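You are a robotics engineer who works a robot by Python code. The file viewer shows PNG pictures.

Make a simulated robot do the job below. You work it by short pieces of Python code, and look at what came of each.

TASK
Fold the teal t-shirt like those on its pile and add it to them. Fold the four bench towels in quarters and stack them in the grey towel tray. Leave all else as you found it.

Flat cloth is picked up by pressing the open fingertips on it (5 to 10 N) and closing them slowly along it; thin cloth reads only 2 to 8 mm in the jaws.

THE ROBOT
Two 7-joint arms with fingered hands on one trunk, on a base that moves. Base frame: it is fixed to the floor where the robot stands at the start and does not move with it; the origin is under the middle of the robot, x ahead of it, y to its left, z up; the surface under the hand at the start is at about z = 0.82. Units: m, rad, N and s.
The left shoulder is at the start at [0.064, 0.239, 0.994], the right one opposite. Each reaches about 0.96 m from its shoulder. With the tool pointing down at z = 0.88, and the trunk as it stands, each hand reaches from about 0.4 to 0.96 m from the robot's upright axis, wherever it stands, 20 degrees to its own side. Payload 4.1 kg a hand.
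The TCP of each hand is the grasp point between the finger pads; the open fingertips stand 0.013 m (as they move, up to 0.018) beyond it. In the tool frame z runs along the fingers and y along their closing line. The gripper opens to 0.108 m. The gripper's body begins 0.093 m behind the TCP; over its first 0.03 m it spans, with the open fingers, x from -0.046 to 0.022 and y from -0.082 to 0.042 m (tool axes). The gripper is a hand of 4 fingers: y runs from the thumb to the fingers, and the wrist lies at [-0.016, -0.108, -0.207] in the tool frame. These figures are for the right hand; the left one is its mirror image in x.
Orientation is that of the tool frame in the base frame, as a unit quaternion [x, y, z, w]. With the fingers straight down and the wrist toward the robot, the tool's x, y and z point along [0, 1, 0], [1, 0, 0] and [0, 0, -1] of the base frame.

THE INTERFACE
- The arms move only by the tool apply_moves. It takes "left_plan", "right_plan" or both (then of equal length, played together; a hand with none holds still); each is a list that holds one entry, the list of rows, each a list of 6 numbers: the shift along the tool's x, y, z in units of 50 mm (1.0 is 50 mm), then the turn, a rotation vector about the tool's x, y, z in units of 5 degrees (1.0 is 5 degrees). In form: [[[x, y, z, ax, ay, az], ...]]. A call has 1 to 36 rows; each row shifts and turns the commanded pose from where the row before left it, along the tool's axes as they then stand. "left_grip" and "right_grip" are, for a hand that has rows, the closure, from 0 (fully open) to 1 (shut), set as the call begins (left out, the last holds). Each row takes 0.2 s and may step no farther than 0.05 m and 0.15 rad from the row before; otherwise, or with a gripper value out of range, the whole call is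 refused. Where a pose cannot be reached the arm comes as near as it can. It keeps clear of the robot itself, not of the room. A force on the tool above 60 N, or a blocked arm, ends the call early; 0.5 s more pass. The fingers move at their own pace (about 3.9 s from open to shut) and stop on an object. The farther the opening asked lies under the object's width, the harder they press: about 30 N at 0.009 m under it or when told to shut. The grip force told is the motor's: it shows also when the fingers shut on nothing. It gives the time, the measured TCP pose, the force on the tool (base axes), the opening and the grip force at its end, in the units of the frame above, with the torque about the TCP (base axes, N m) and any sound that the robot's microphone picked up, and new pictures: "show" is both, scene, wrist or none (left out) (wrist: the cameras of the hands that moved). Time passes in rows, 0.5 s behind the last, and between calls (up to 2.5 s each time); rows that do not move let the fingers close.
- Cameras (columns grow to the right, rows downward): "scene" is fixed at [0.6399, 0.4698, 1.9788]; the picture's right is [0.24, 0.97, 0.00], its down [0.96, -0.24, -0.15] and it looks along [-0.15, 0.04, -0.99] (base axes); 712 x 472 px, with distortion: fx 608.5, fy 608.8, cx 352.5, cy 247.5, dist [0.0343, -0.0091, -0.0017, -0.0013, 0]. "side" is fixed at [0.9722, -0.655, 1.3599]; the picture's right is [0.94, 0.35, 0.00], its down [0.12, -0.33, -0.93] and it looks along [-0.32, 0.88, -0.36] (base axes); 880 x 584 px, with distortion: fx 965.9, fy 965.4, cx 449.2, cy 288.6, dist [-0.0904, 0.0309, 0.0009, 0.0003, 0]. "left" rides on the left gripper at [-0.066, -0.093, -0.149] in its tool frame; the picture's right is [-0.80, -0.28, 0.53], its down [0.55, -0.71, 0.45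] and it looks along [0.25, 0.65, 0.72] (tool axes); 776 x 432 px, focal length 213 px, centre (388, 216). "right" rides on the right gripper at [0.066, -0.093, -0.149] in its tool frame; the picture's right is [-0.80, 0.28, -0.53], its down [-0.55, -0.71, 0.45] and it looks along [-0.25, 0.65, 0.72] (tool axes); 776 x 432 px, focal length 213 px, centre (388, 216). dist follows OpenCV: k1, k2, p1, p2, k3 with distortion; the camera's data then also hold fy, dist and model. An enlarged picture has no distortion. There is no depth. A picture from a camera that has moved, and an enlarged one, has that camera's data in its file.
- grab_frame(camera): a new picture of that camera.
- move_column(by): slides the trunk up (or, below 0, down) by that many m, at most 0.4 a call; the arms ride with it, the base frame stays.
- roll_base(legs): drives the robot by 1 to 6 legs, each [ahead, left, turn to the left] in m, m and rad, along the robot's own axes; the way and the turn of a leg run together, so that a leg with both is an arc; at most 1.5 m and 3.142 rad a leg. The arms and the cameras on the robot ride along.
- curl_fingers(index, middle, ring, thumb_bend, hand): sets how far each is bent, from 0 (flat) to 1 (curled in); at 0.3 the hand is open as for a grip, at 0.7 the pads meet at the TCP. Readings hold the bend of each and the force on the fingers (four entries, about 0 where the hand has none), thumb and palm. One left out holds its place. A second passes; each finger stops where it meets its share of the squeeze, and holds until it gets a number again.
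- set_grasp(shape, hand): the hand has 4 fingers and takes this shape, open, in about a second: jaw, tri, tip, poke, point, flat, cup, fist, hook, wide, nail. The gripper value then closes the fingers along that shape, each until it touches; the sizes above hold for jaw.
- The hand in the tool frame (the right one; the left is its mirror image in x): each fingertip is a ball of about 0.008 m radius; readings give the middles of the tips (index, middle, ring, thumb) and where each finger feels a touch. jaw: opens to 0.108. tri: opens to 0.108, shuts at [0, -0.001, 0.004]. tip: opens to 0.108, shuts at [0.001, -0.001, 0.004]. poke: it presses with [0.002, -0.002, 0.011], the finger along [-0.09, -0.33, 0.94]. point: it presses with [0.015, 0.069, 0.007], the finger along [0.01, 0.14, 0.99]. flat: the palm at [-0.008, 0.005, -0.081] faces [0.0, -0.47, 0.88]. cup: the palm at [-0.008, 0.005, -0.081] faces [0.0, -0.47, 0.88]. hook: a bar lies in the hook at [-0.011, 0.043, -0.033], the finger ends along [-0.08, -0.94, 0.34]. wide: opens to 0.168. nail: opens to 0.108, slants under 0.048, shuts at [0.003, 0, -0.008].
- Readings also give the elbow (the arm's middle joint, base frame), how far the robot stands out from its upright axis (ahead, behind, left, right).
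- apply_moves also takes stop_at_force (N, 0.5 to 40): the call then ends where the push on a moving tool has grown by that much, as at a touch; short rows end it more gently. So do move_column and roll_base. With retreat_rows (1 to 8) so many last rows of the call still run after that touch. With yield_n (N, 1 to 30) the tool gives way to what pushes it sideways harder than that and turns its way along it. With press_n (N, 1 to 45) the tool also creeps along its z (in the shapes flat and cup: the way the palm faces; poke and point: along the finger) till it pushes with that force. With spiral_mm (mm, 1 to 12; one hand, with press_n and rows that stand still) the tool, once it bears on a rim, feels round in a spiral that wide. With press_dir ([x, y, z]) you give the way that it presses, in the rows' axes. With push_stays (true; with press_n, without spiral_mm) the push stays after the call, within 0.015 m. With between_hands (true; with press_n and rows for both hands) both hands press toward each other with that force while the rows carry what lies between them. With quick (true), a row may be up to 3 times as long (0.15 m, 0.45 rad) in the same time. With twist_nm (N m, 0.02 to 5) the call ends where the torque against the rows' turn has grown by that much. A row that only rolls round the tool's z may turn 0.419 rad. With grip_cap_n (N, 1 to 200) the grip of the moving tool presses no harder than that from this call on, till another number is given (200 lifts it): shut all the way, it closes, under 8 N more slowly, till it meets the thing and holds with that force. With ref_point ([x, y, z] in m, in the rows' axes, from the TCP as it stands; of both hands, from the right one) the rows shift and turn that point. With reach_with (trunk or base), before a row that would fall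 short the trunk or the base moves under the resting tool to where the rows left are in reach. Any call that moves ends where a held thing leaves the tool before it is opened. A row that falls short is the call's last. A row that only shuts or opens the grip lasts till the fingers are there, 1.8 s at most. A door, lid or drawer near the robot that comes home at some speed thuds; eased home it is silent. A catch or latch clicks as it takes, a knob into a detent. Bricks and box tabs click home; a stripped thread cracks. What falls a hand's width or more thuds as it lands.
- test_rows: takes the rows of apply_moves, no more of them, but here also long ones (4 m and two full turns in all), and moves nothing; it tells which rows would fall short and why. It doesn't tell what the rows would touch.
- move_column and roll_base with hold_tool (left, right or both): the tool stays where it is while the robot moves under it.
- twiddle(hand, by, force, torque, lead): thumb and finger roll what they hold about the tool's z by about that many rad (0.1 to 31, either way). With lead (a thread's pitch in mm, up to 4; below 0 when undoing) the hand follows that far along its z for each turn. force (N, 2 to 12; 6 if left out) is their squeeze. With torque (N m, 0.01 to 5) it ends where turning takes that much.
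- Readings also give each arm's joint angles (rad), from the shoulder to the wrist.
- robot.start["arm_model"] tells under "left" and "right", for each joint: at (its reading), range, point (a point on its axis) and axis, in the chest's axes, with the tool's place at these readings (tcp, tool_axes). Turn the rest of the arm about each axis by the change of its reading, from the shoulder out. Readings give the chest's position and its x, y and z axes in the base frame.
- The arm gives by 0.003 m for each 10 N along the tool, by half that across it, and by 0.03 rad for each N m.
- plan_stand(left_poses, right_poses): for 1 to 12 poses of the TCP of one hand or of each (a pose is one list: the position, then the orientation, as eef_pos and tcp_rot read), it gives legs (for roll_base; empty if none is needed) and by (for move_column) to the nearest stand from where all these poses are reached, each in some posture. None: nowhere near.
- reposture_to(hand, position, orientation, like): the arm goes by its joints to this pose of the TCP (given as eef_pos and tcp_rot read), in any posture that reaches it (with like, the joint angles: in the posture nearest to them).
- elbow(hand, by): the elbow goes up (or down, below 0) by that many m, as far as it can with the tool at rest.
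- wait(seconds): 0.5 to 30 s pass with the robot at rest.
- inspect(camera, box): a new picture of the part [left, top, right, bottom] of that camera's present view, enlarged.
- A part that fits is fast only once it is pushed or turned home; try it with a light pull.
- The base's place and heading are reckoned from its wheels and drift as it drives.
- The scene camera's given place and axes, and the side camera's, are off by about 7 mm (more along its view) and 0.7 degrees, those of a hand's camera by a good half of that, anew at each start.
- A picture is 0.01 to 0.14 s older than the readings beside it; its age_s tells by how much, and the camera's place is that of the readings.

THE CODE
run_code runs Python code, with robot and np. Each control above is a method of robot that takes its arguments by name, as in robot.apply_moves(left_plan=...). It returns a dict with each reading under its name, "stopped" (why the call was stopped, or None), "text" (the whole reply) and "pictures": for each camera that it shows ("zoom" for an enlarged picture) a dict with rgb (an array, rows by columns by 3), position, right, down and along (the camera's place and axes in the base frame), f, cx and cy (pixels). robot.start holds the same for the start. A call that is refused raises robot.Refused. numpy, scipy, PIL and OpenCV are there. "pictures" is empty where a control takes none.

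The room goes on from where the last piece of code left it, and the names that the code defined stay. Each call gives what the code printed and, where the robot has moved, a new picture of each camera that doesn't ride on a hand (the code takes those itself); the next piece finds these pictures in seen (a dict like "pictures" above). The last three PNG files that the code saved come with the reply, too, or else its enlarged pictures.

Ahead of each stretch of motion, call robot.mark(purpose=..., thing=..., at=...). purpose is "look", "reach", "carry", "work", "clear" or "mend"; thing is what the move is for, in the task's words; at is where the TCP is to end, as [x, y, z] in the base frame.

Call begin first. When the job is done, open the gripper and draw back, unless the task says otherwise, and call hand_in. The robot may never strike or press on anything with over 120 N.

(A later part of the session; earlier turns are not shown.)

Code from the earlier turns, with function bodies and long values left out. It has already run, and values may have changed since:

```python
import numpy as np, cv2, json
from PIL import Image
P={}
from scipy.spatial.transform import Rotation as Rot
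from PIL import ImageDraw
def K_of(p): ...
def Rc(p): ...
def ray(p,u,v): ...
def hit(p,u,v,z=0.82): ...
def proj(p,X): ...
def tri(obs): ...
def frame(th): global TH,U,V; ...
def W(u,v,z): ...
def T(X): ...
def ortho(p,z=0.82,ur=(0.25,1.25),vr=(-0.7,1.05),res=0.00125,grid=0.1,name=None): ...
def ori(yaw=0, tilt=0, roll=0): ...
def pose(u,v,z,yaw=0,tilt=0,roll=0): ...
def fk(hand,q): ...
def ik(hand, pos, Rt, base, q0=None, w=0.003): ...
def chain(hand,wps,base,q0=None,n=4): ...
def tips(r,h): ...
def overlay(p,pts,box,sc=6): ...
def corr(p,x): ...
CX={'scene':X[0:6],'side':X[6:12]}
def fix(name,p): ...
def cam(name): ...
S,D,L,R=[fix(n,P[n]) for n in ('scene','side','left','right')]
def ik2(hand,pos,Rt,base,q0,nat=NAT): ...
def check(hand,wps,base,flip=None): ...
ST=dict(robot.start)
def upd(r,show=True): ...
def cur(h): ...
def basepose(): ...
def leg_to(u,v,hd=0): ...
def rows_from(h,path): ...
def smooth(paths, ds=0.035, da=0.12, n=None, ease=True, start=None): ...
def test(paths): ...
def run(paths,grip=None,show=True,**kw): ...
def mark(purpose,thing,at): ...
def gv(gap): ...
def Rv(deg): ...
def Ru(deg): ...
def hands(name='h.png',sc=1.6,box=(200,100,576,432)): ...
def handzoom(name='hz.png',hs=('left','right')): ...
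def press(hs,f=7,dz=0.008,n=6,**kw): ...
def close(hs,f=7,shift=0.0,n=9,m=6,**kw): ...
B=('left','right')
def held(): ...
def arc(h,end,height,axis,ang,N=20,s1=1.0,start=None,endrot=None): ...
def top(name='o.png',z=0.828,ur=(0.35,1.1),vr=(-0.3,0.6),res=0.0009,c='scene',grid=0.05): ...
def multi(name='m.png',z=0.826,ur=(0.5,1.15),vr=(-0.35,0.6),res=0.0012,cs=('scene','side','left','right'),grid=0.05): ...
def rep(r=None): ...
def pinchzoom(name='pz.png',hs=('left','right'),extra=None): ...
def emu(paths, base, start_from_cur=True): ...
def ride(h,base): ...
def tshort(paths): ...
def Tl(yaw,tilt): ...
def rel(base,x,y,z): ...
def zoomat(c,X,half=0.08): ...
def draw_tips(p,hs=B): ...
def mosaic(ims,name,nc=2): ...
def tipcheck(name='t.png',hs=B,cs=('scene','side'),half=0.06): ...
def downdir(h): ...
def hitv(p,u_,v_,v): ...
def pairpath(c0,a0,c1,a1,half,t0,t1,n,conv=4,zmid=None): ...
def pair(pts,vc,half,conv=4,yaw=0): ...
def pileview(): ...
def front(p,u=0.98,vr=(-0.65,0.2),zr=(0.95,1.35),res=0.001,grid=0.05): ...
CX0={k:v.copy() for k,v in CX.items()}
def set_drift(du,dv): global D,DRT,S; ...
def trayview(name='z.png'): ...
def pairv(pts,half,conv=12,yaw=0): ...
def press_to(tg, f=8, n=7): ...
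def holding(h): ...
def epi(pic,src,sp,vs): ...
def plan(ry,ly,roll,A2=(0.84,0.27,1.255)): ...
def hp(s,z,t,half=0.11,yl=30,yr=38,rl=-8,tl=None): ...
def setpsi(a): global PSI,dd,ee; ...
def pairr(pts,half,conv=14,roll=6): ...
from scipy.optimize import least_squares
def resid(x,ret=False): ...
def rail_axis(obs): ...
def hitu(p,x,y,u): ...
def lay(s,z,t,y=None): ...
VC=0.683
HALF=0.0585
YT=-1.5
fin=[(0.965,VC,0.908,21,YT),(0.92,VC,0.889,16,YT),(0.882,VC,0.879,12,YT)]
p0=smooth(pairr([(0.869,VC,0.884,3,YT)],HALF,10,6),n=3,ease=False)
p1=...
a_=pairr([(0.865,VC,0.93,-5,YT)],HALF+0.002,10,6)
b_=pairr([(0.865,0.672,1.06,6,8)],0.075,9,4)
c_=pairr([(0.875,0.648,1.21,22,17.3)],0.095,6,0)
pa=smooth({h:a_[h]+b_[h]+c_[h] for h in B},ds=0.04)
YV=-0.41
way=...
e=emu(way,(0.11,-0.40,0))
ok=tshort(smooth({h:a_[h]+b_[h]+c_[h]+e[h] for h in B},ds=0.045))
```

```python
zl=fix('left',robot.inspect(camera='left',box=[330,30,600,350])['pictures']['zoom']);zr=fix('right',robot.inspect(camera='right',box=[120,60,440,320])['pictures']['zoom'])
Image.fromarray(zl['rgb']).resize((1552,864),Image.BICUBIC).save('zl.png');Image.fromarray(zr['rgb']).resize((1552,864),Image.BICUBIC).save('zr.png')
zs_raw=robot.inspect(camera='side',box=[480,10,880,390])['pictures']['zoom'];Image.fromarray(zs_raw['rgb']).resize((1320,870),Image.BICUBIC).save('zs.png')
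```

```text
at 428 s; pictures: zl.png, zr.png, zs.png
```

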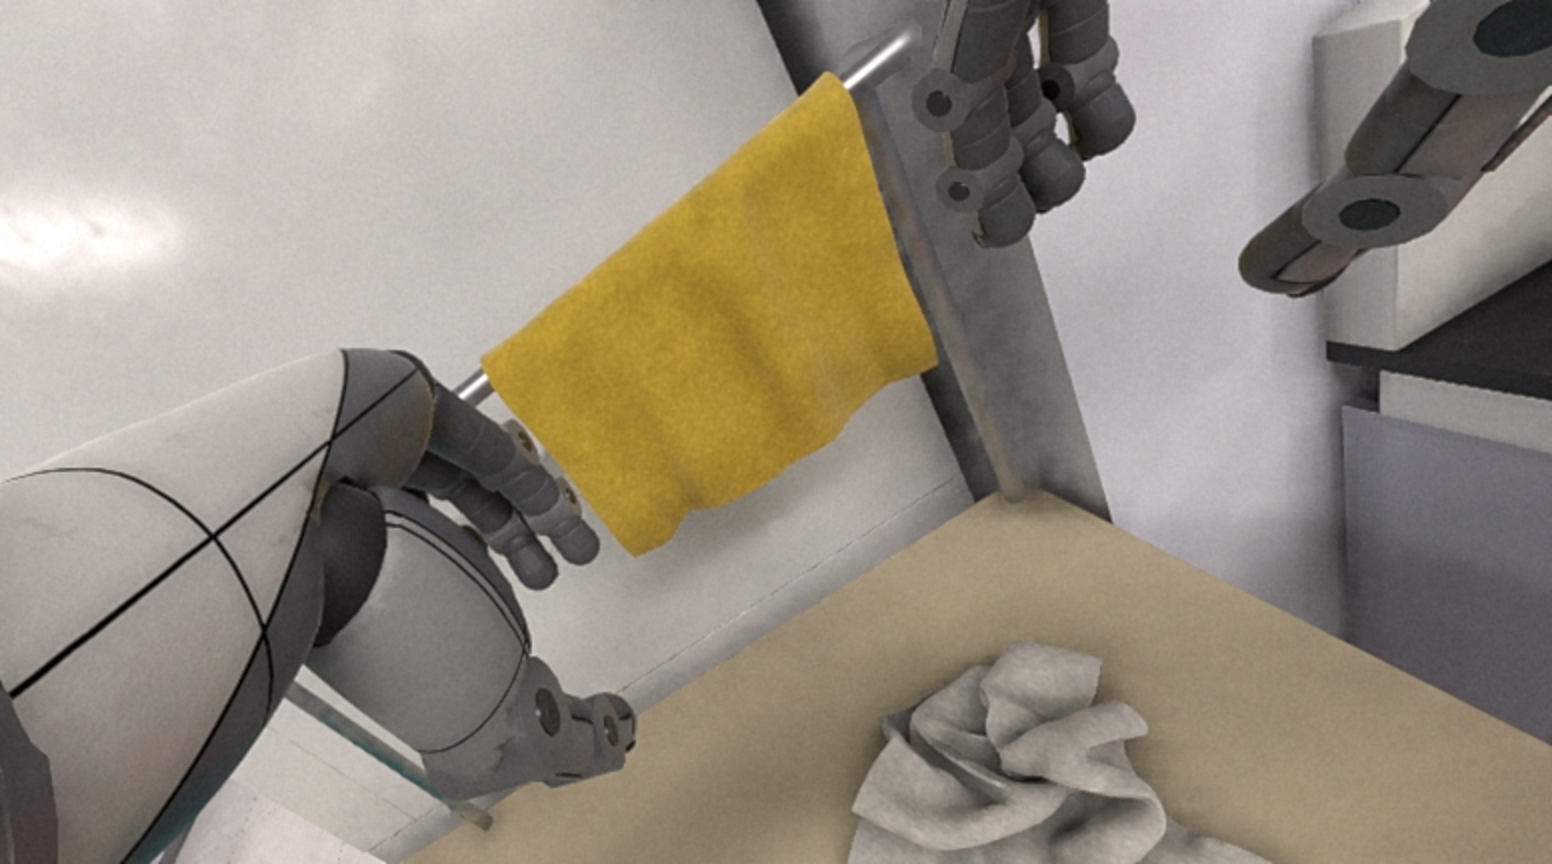

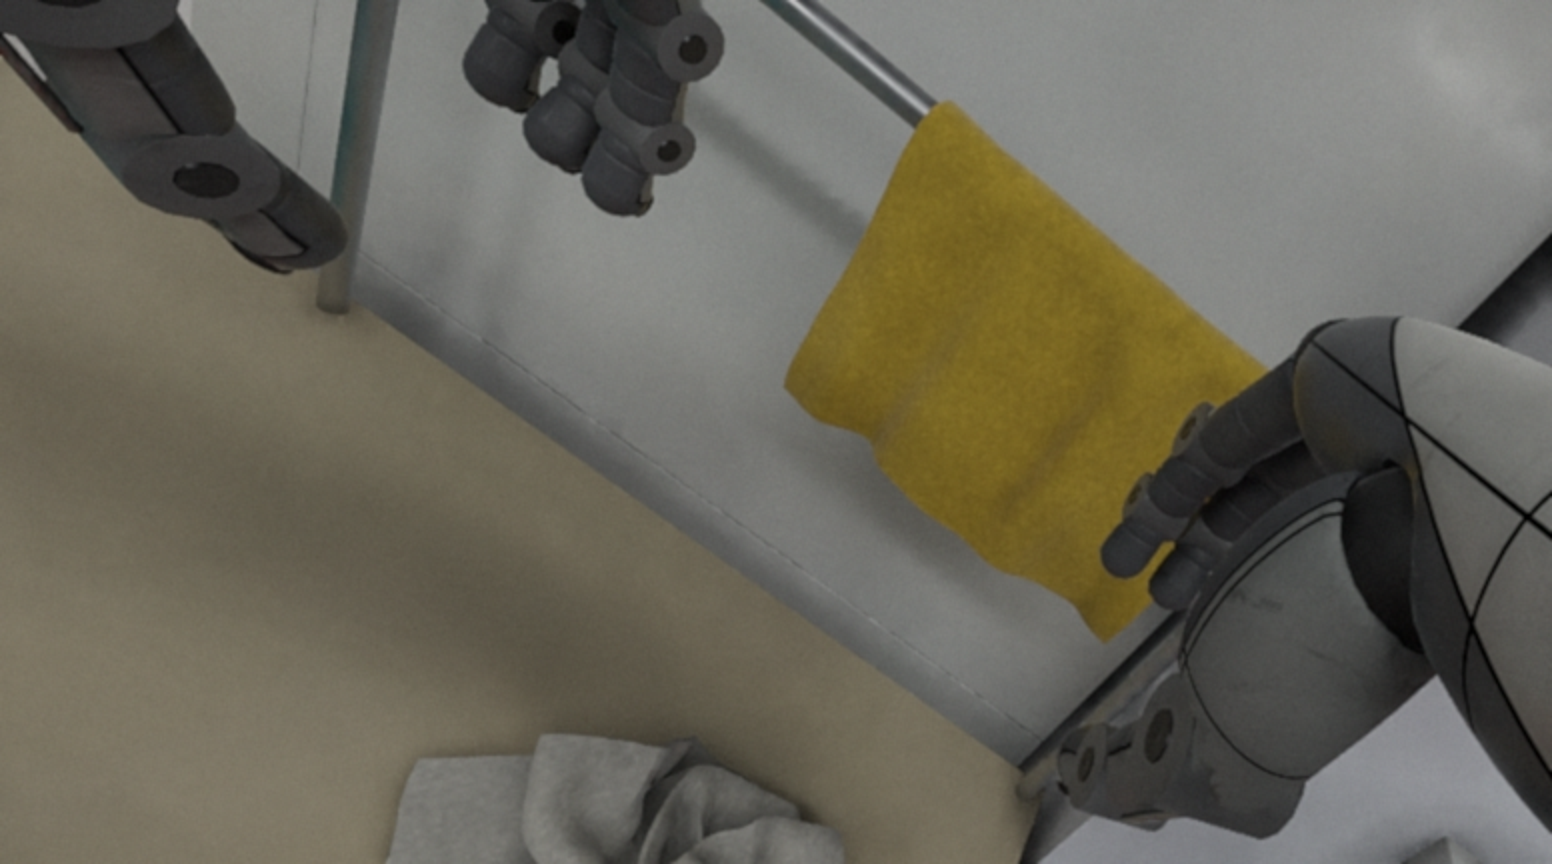

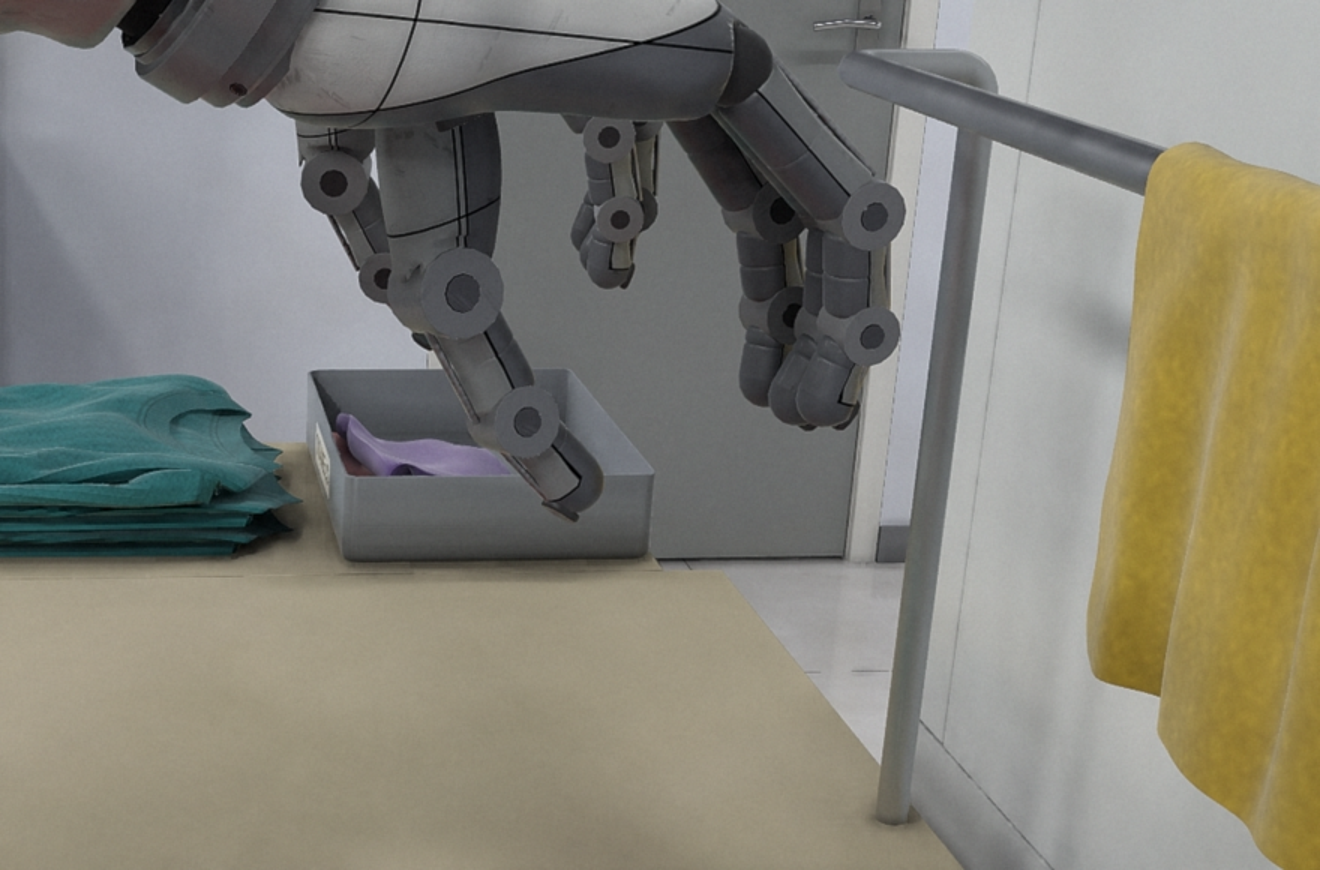

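```python
def set_drift(du,dv,yaw=0,c=(0.9,0.0)):
    global DRT,S,D
    DRT=np.array([du,dv,0.]);Q=Rot.from_euler('z',np.radians(yaw));c=W(c[0],c[1],0)
    for k in CX0:
        pos=np.array(P[k]['position'])+CX0[k][3:]
        CX[k]=np.r_[(Q*Rot.from_rotvec(CX0[k][:3])).as_rotvec(),c+Q.apply(pos-c)+W(du,dv,0)-np.array(P[k]['position'])]
    S,D=fix('scene',P['scene']),fix('side',P['side'])
tL=tips(ST,'left');tR=tips(ST,'right')
pts={'TL':[(zl,485/2,358/2),(zr,945/2,101/2),('s',1190/1.5,143/1.5)],'foot':[(zl,484/2,822/2),(zr,333/2,305/2),('s',893/1.5,817/1.5)],
     'BR':[(zl,937/2,365/2),(zr,1106/2,642/2)],'foot2':[(zl,1013/2,494/2),(zr,1027/2,792/2)],'BL':[(zl,636/2,555/2),(zr,785/2,385/2)]}
def resid(x,ret=False):
    set_drift(x[0],x[1],x[2]*100,(0.9,-0.3));s=fix('side',zs_raw);out=[];R_={}
    for k,o in pts.items():
        ob=[((s if isinstance(a[0],str) else a[0]),a[1],a[2]) for a in o]
        X,res=tri(ob);R_[k]=(np.round(T(X),4),res)
        if len(o)==3:
            for p,a,b in ob: out+=list(np.cross(ray(p,a,b),X-np.array(p['position'])))
    for X,q in ((tR[3],(574,482)),(tL[0],(607,263)),(tR[2],(826,397)),(tR[0],(765,380))): out+=list((proj(s,X)[0]-np.array(q)/1.5)/2000)
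    return R_ if ret else np.array(out)
sol=least_squares(resid,[0.005,-0.01,0]);print(sol.x,np.abs(sol.fun).max())
for k,v in resid(sol.x,True).items(): print(k,v)
s=fix('side',zs_raw)
for v,q in ((-0.25,(1120,161)),(0.06,(880,78))): print('rail',hitv(s,q[0]/1.5,q[1]/1.5,v))
print('TR',[np.round(hitu(zl,830/2,73/2,u),4) for u in (0.98,0.99,1.0)], T(hit(zl,830/2,73/2,1.254)))
print('feet',T(hit(zl,1013/2,494/2,0.821)),T(hit(zr,1027/2,792/2,0.821)),T(hit(zl,484/2,822/2,0.821)),T(hit(zr,333/2,305/2,0.821)))
WH=multi(z=0.826,ur=(0.58,1.03),vr=(-0.62,-0.17),res=0.0006,cs=('left','right'),grid=0.05)
```

```text
[-0.0048 -0.0194 -0.0251] 0.00303022790919949
TL (array([ 0.976 , -0.3015,  1.2531]), array([0.0023, 0.0029, 0.001 ]))
foot (array([1.0655, 0.0626, 0.8238]), array([0.0025, 0.0031, 0.0007]))
BR (array([ 0.9633, -0.5445,  1.0571]), array([0.0007, 0.0007]))
foot2 (array([ 1.0655, -0.6206,  0.7967]), array([0.0007, 0.0007]))
BL (array([ 0.9702, -0.296 ,  1.069 ]), array([0.0008, 0.0008]))
rail [ 0.9797 -0.25    1.2401]
rail [1.0088 0.06   1.2353]
TR [array([ 0.98  , -0.5612,  1.2526]), array([ 0.99  , -0.5668,  1.2509]), array([ 1.    , -0.5725,  1.2493])] [ 0.9712 -0.5562  1.254 ]
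feet [ 1.0447 -0.6081  0.821 ] [ 1.0424 -0.6118  0.821 ] [1.0705 0.0681 0.821 ] [1.0652 0.0612 0.821 ]
at 428 s; pictures: m.png
```

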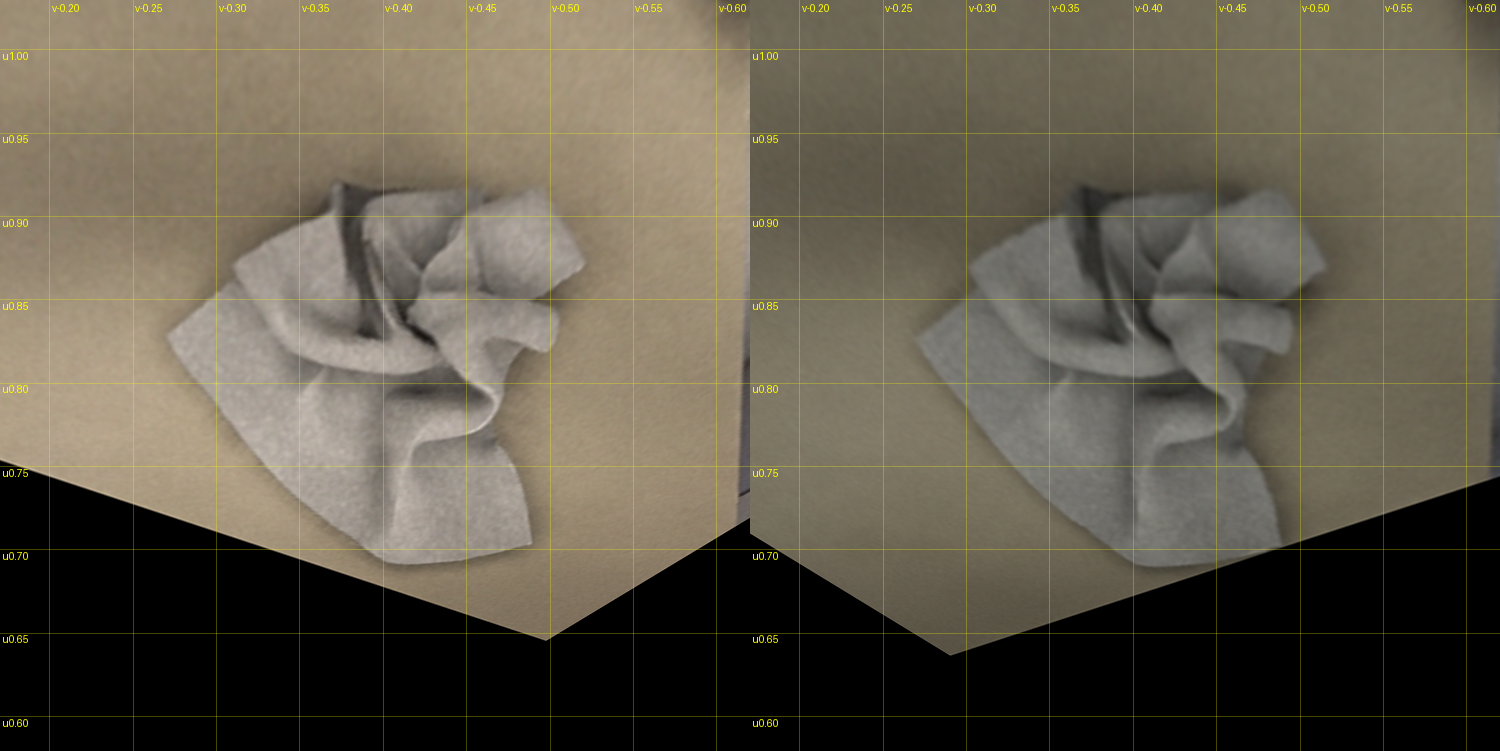

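```python
YV=-0.428;RU=0.9725;YY=-2.1;TI=24
zt=np.array([np.sin(np.radians(TI)),0,-np.cos(np.radians(TI))])
def railpose(back): p=np.array([RU,YV,1.2405])-(0.003+back)*zt;return (*p,TI,YY)
way=[(0.86,-0.415,1.272,24,-1),(0.925,YV,1.292,24,YY),railpose(0.04)]
ok=tshort(smooth(pairr(way+[railpose(0),railpose(0.05)],0.101,0,0),ds=0.03))
pa=smooth(pairr(way,0.101,0,0),ds=0.03)
if ok and tshort(pa):
    mark('reach','yellow towel',(RU,YV+0.1,1.243))
    r=run(pa)
    hands()
    pl_,pr_=cam('left'),cam('right')
    ims=[]
    for p in (pl_,pr_):
        I=Image.fromarray(p['rgb']).resize((1552,864),Image.BICUBIC);d=ImageDraw.Draw(I)
        for v in np.arange(-0.62,-0.1,0.01):
            q=proj(p,W(RU+(v-YV)*np.tan(np.radians(2.1)),v,1.2405))[0]*2+0.5;d.ellipse([q[0]-2,q[1]-2,q[0]+2,q[1]+2],fill=(255,0,0))
        for v in (-0.3015,-0.555):
            q=proj(p,W(RU+(v-YV)*np.tan(np.radians(2.1)),v,1.2535))[0]*2+0.5;d.ellipse([q[0]-4,q[1]-4,q[0]+4,q[1]+4],outline=(0,0,255))
        ims.append(I)
    mosaic(ims,'e.png',nc=1)
```

```text
13 every row is in reach
10 every row is in reach
t 430.5 stopped None
  l [ 0.9578 -0.3295  1.281 ] F [-0.1 -2.5  3.7] gap 0.045 sep 0.0610 0.0606 lowtip 1.2585 elb [ 0.57 -0.06  1.31] q [ 1.2  0.5 -0.9  1.5  0.3 -1.3  1.1]
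  r [ 0.9502 -0.5316  1.2801] F [-0.5  0.2  0. ] gap 0.0442 sep 0.0619 0.0617 lowtip 1.2572 elb [ 0.54 -0.73  1.25] q [ 1.   0.5 -0.6  1.6  0.2 -1.4  0.9]
at 431 s; pictures: scene, side, h.png, e.png
```

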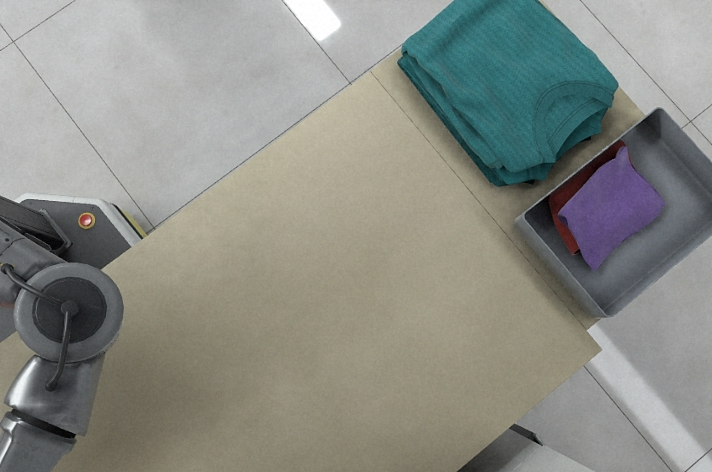

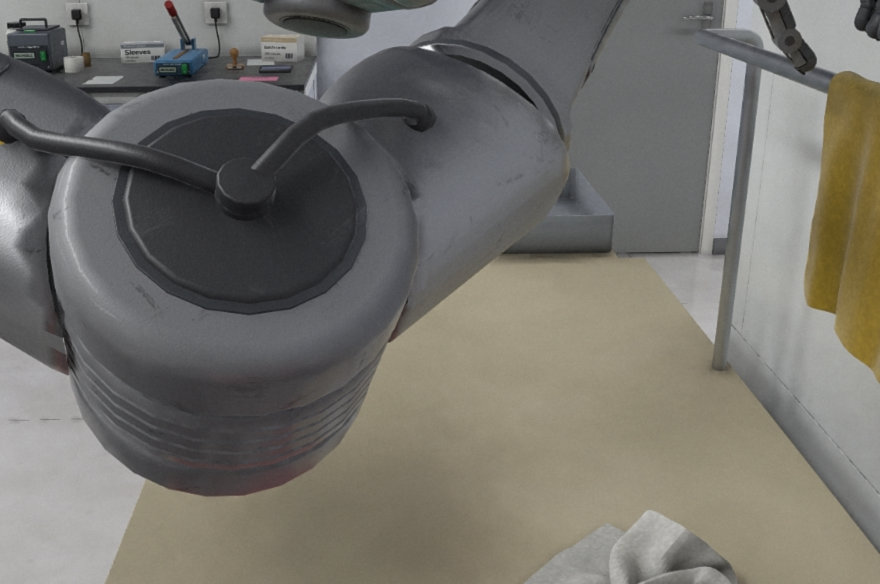

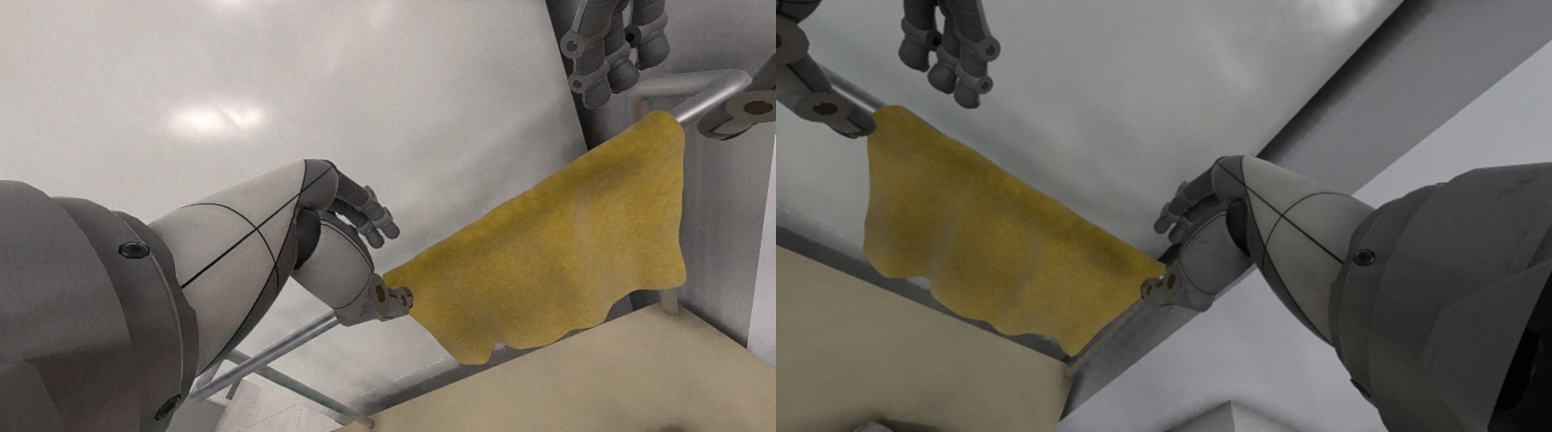

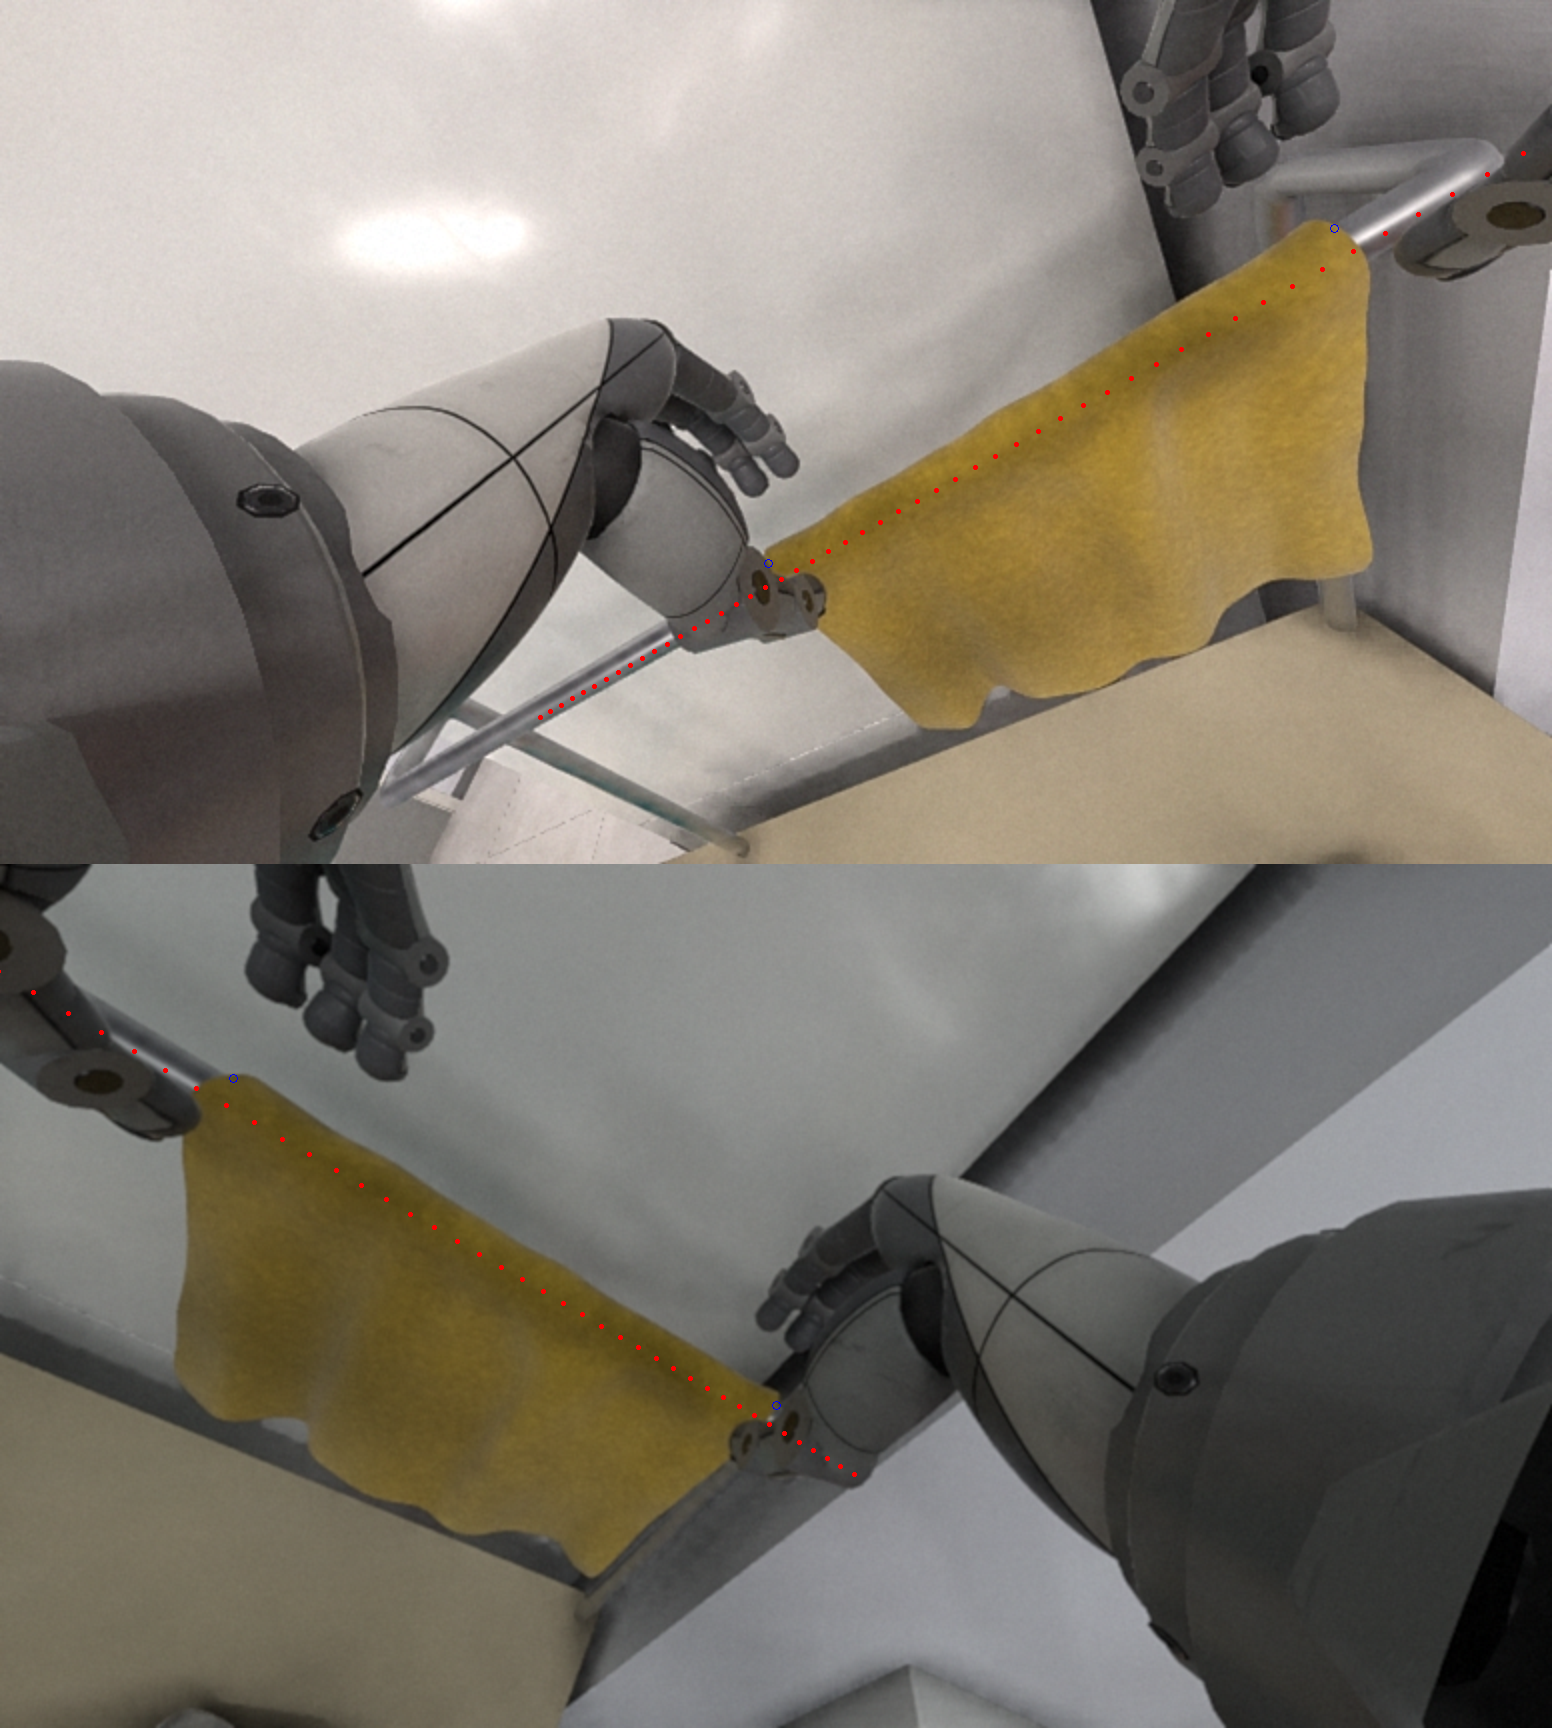

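```python
RU=0.977
def railpose(back): p=np.array([RU,YV,1.241])-(0.003+back)*zt;return (*p,TI,YY)
pa=smooth(pairr([railpose(0.025),railpose(0)],0.101,0,0),n=5)
if tshort(pa):
    r=run(pa,grip={h:gv(0.038) for h in B})
    bb=np.cumsum([0,0,0,0,0.004,0.004,0.003,0.002,0.0015,0.0015,0.001,0.001,0,0])
    pa=pairr([railpose(b) for b in bb],0.101,0,0)
    mark('work','yellow towel',(RU,YV+0.1,1.26))
    r=run(pa,grip={h:1.0 for h in B},grip_cap_n=10)
    hands()
    zs=fix('side',robot.inspect(camera='side',box=[740,10,880,150])['pictures']['zoom']);Image.fromarray(zs['rgb']).save('zs.png')
```

```text
5 every row is in reach
t 432.7 stopped None
  l [ 0.9802 -0.3264  1.2435] F [ 0.6 -2.3  3.5] gap 0.0369 sep 0.0554 0.0549 lowtip 1.2216 elb [ 0.56 -0.07  1.29] q [ 1.2  0.5 -0.9  1.4  0.3 -1.2  1.1]
  r [ 0.9722 -0.5286  1.2442] F [-0.4 -0.5  0.2] gap 0.0385 sep 0.0528 0.0528 lowtip 1.2224 elb [ 0.54 -0.72  1.24] q [ 1.   0.5 -0.6  1.5  0.2 -1.3  0.9]
t 436.0 stopped None
  l [ 0.9712 -0.3274  1.2608] F [ 0.1 -1.2  5.9] gap 0.0034 sep 0.0142 0.0159 lowtip 1.2470 elb [ 0.57 -0.06  1.3 ] q [ 1.2  0.5 -0.9  1.5  0.3 -1.2  1.1]
  r [ 0.9643 -0.529   1.2601] F [ 0.8  0.4 -2. ] gap 0.0018 sep 0.0152 0.0164 lowtip 1.2456 elb [ 0.54 -0.73  1.25] q [ 1.   0.5 -0.6  1.5  0.2 -1.3  0.9]
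at 437 s; pictures: scene, side, h.png, zs.png
```

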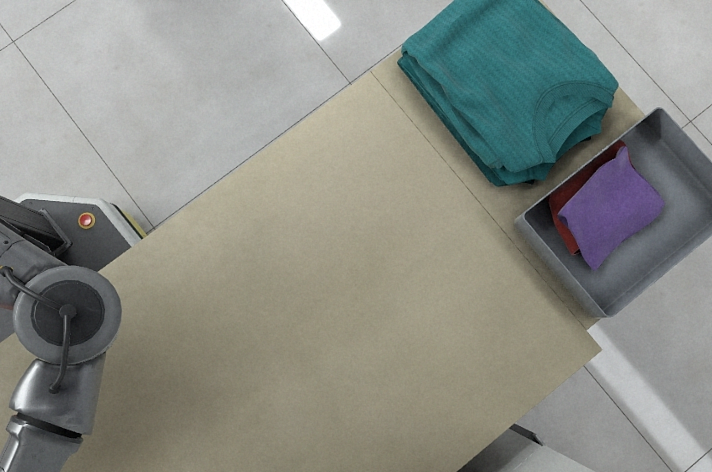

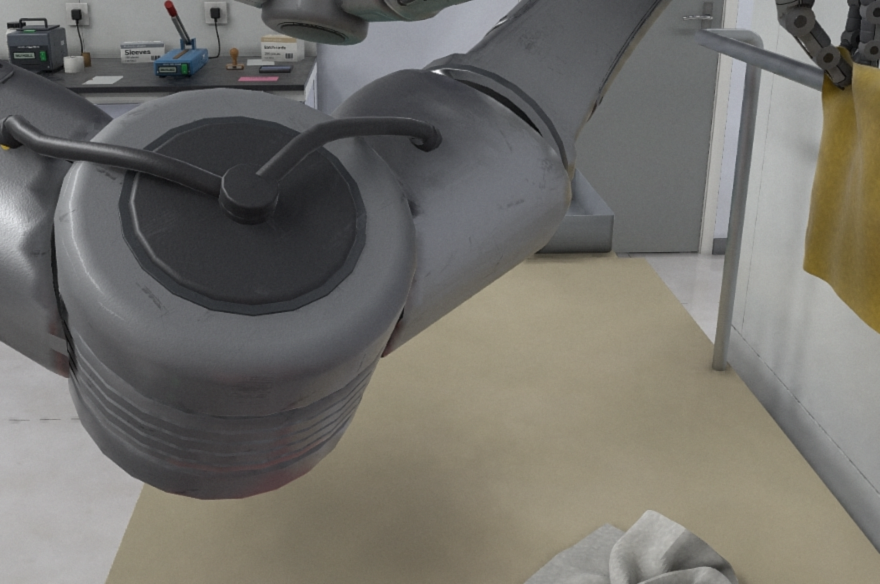

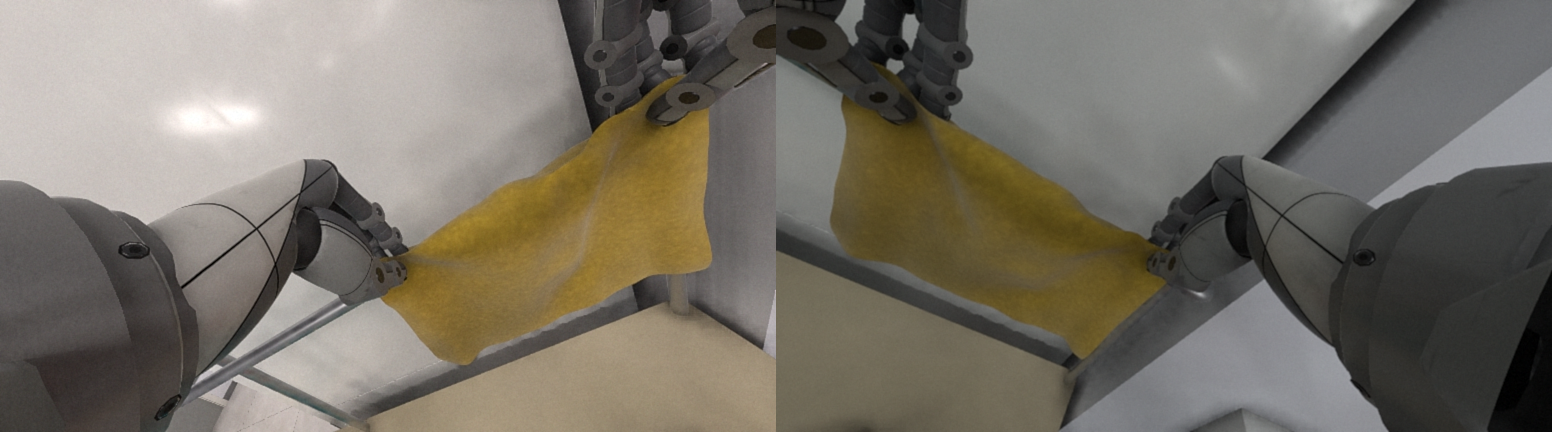

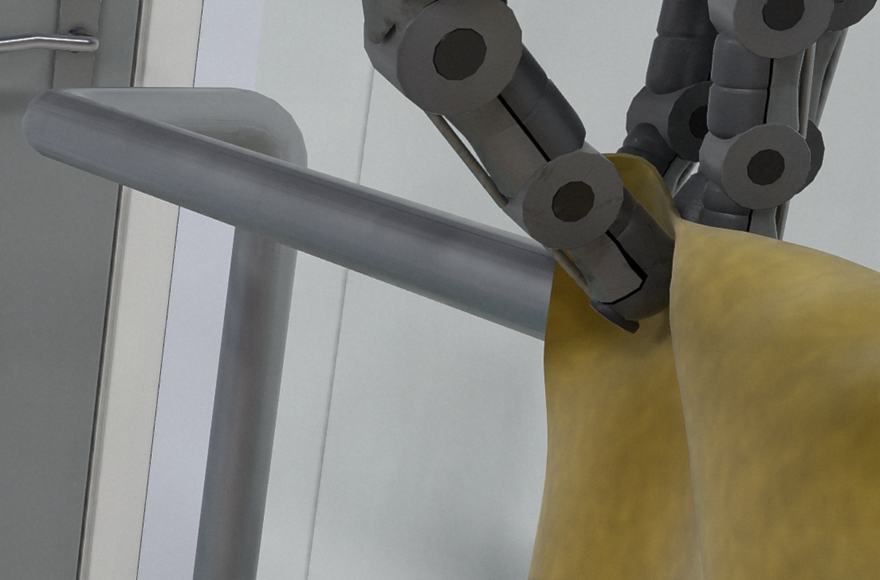

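```python
HP=0.1055
w1=pairr([(0.955,YV,1.295,25,YY)],0.102,0,0);w2=pairr([(0.885,YV+0.004,1.335,30,YY),(0.79,YV+0.012,1.31,33,0),(0.745,-0.405,1.23,27,3),(0.735,-0.395,1.15,22,8)],HP,6,2)
pa=smooth({h:w1[h]+w2[h] for h in B},ds=0.033)
if tshort(pa):
    mark('carry','yellow towel',(0.78,0.29,1.15))
    r=run(pa,grip={h:1.0 for h in B},grip_cap_n=200)
    hands()
    if holding('left') and holding('right'):
        r=upd(robot.roll_base(legs=[leg_to(0.165,0.275,0)]));print(basepose())
        set_drift(0.012,-0.02,-2.1,(0.75,0.28))
        zs=zoomat('side',W(0.78,0.29,1.06),0.17);Image.fromarray(zs['rgb']).save('zs.png')
        tipcheck()
```

```text
15 every row is in reach
t 441.1 stopped None
  l [ 0.7211 -0.2894  1.1488] F [ 1.4 -2.4  3.5] gap 0.0 sep 0.0138 0.0110 lowtip 1.1360 elb [0.46 0.04 1.19] q [ 0.7  0.7 -1.   2.3 -0.  -1.6  1.4]
  r [ 0.75   -0.4999  1.1499] F [-1.1  1.2  2. ] gap 0.0 sep 0.0117 0.0131 lowtip 1.1377 elb [ 0.42 -0.81  1.13] q [ 0.6  0.6 -0.7  2.2  0.1 -1.3  0.9]
t 446.4 stopped None
  l [0.7721 0.3652 1.1492] F [-1.4 -1.1  3.8] gap 0.0 sep 0.0138 0.0110 lowtip 1.1364 elb [0.51 0.69 1.19] q [ 0.7  0.7 -1.   2.3 -0.  -1.6  1.4]
  r [0.7989 0.1547 1.15  ] F [ 0.1 -0.  -1.3] gap 0.0 sep 0.0117 0.0131 lowtip 1.1378 elb [ 0.46 -0.15  1.13] q [ 0.6  0.6 -0.7  2.2  0.1 -1.3  0.9]
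(np.float64(0.1673744568528761), np.float64(0.2628922996080424), np.float64(-0.25036416353158913), 1.3911)
at 447 s; pictures: scene, side, h.png, zs.png, t.png
```

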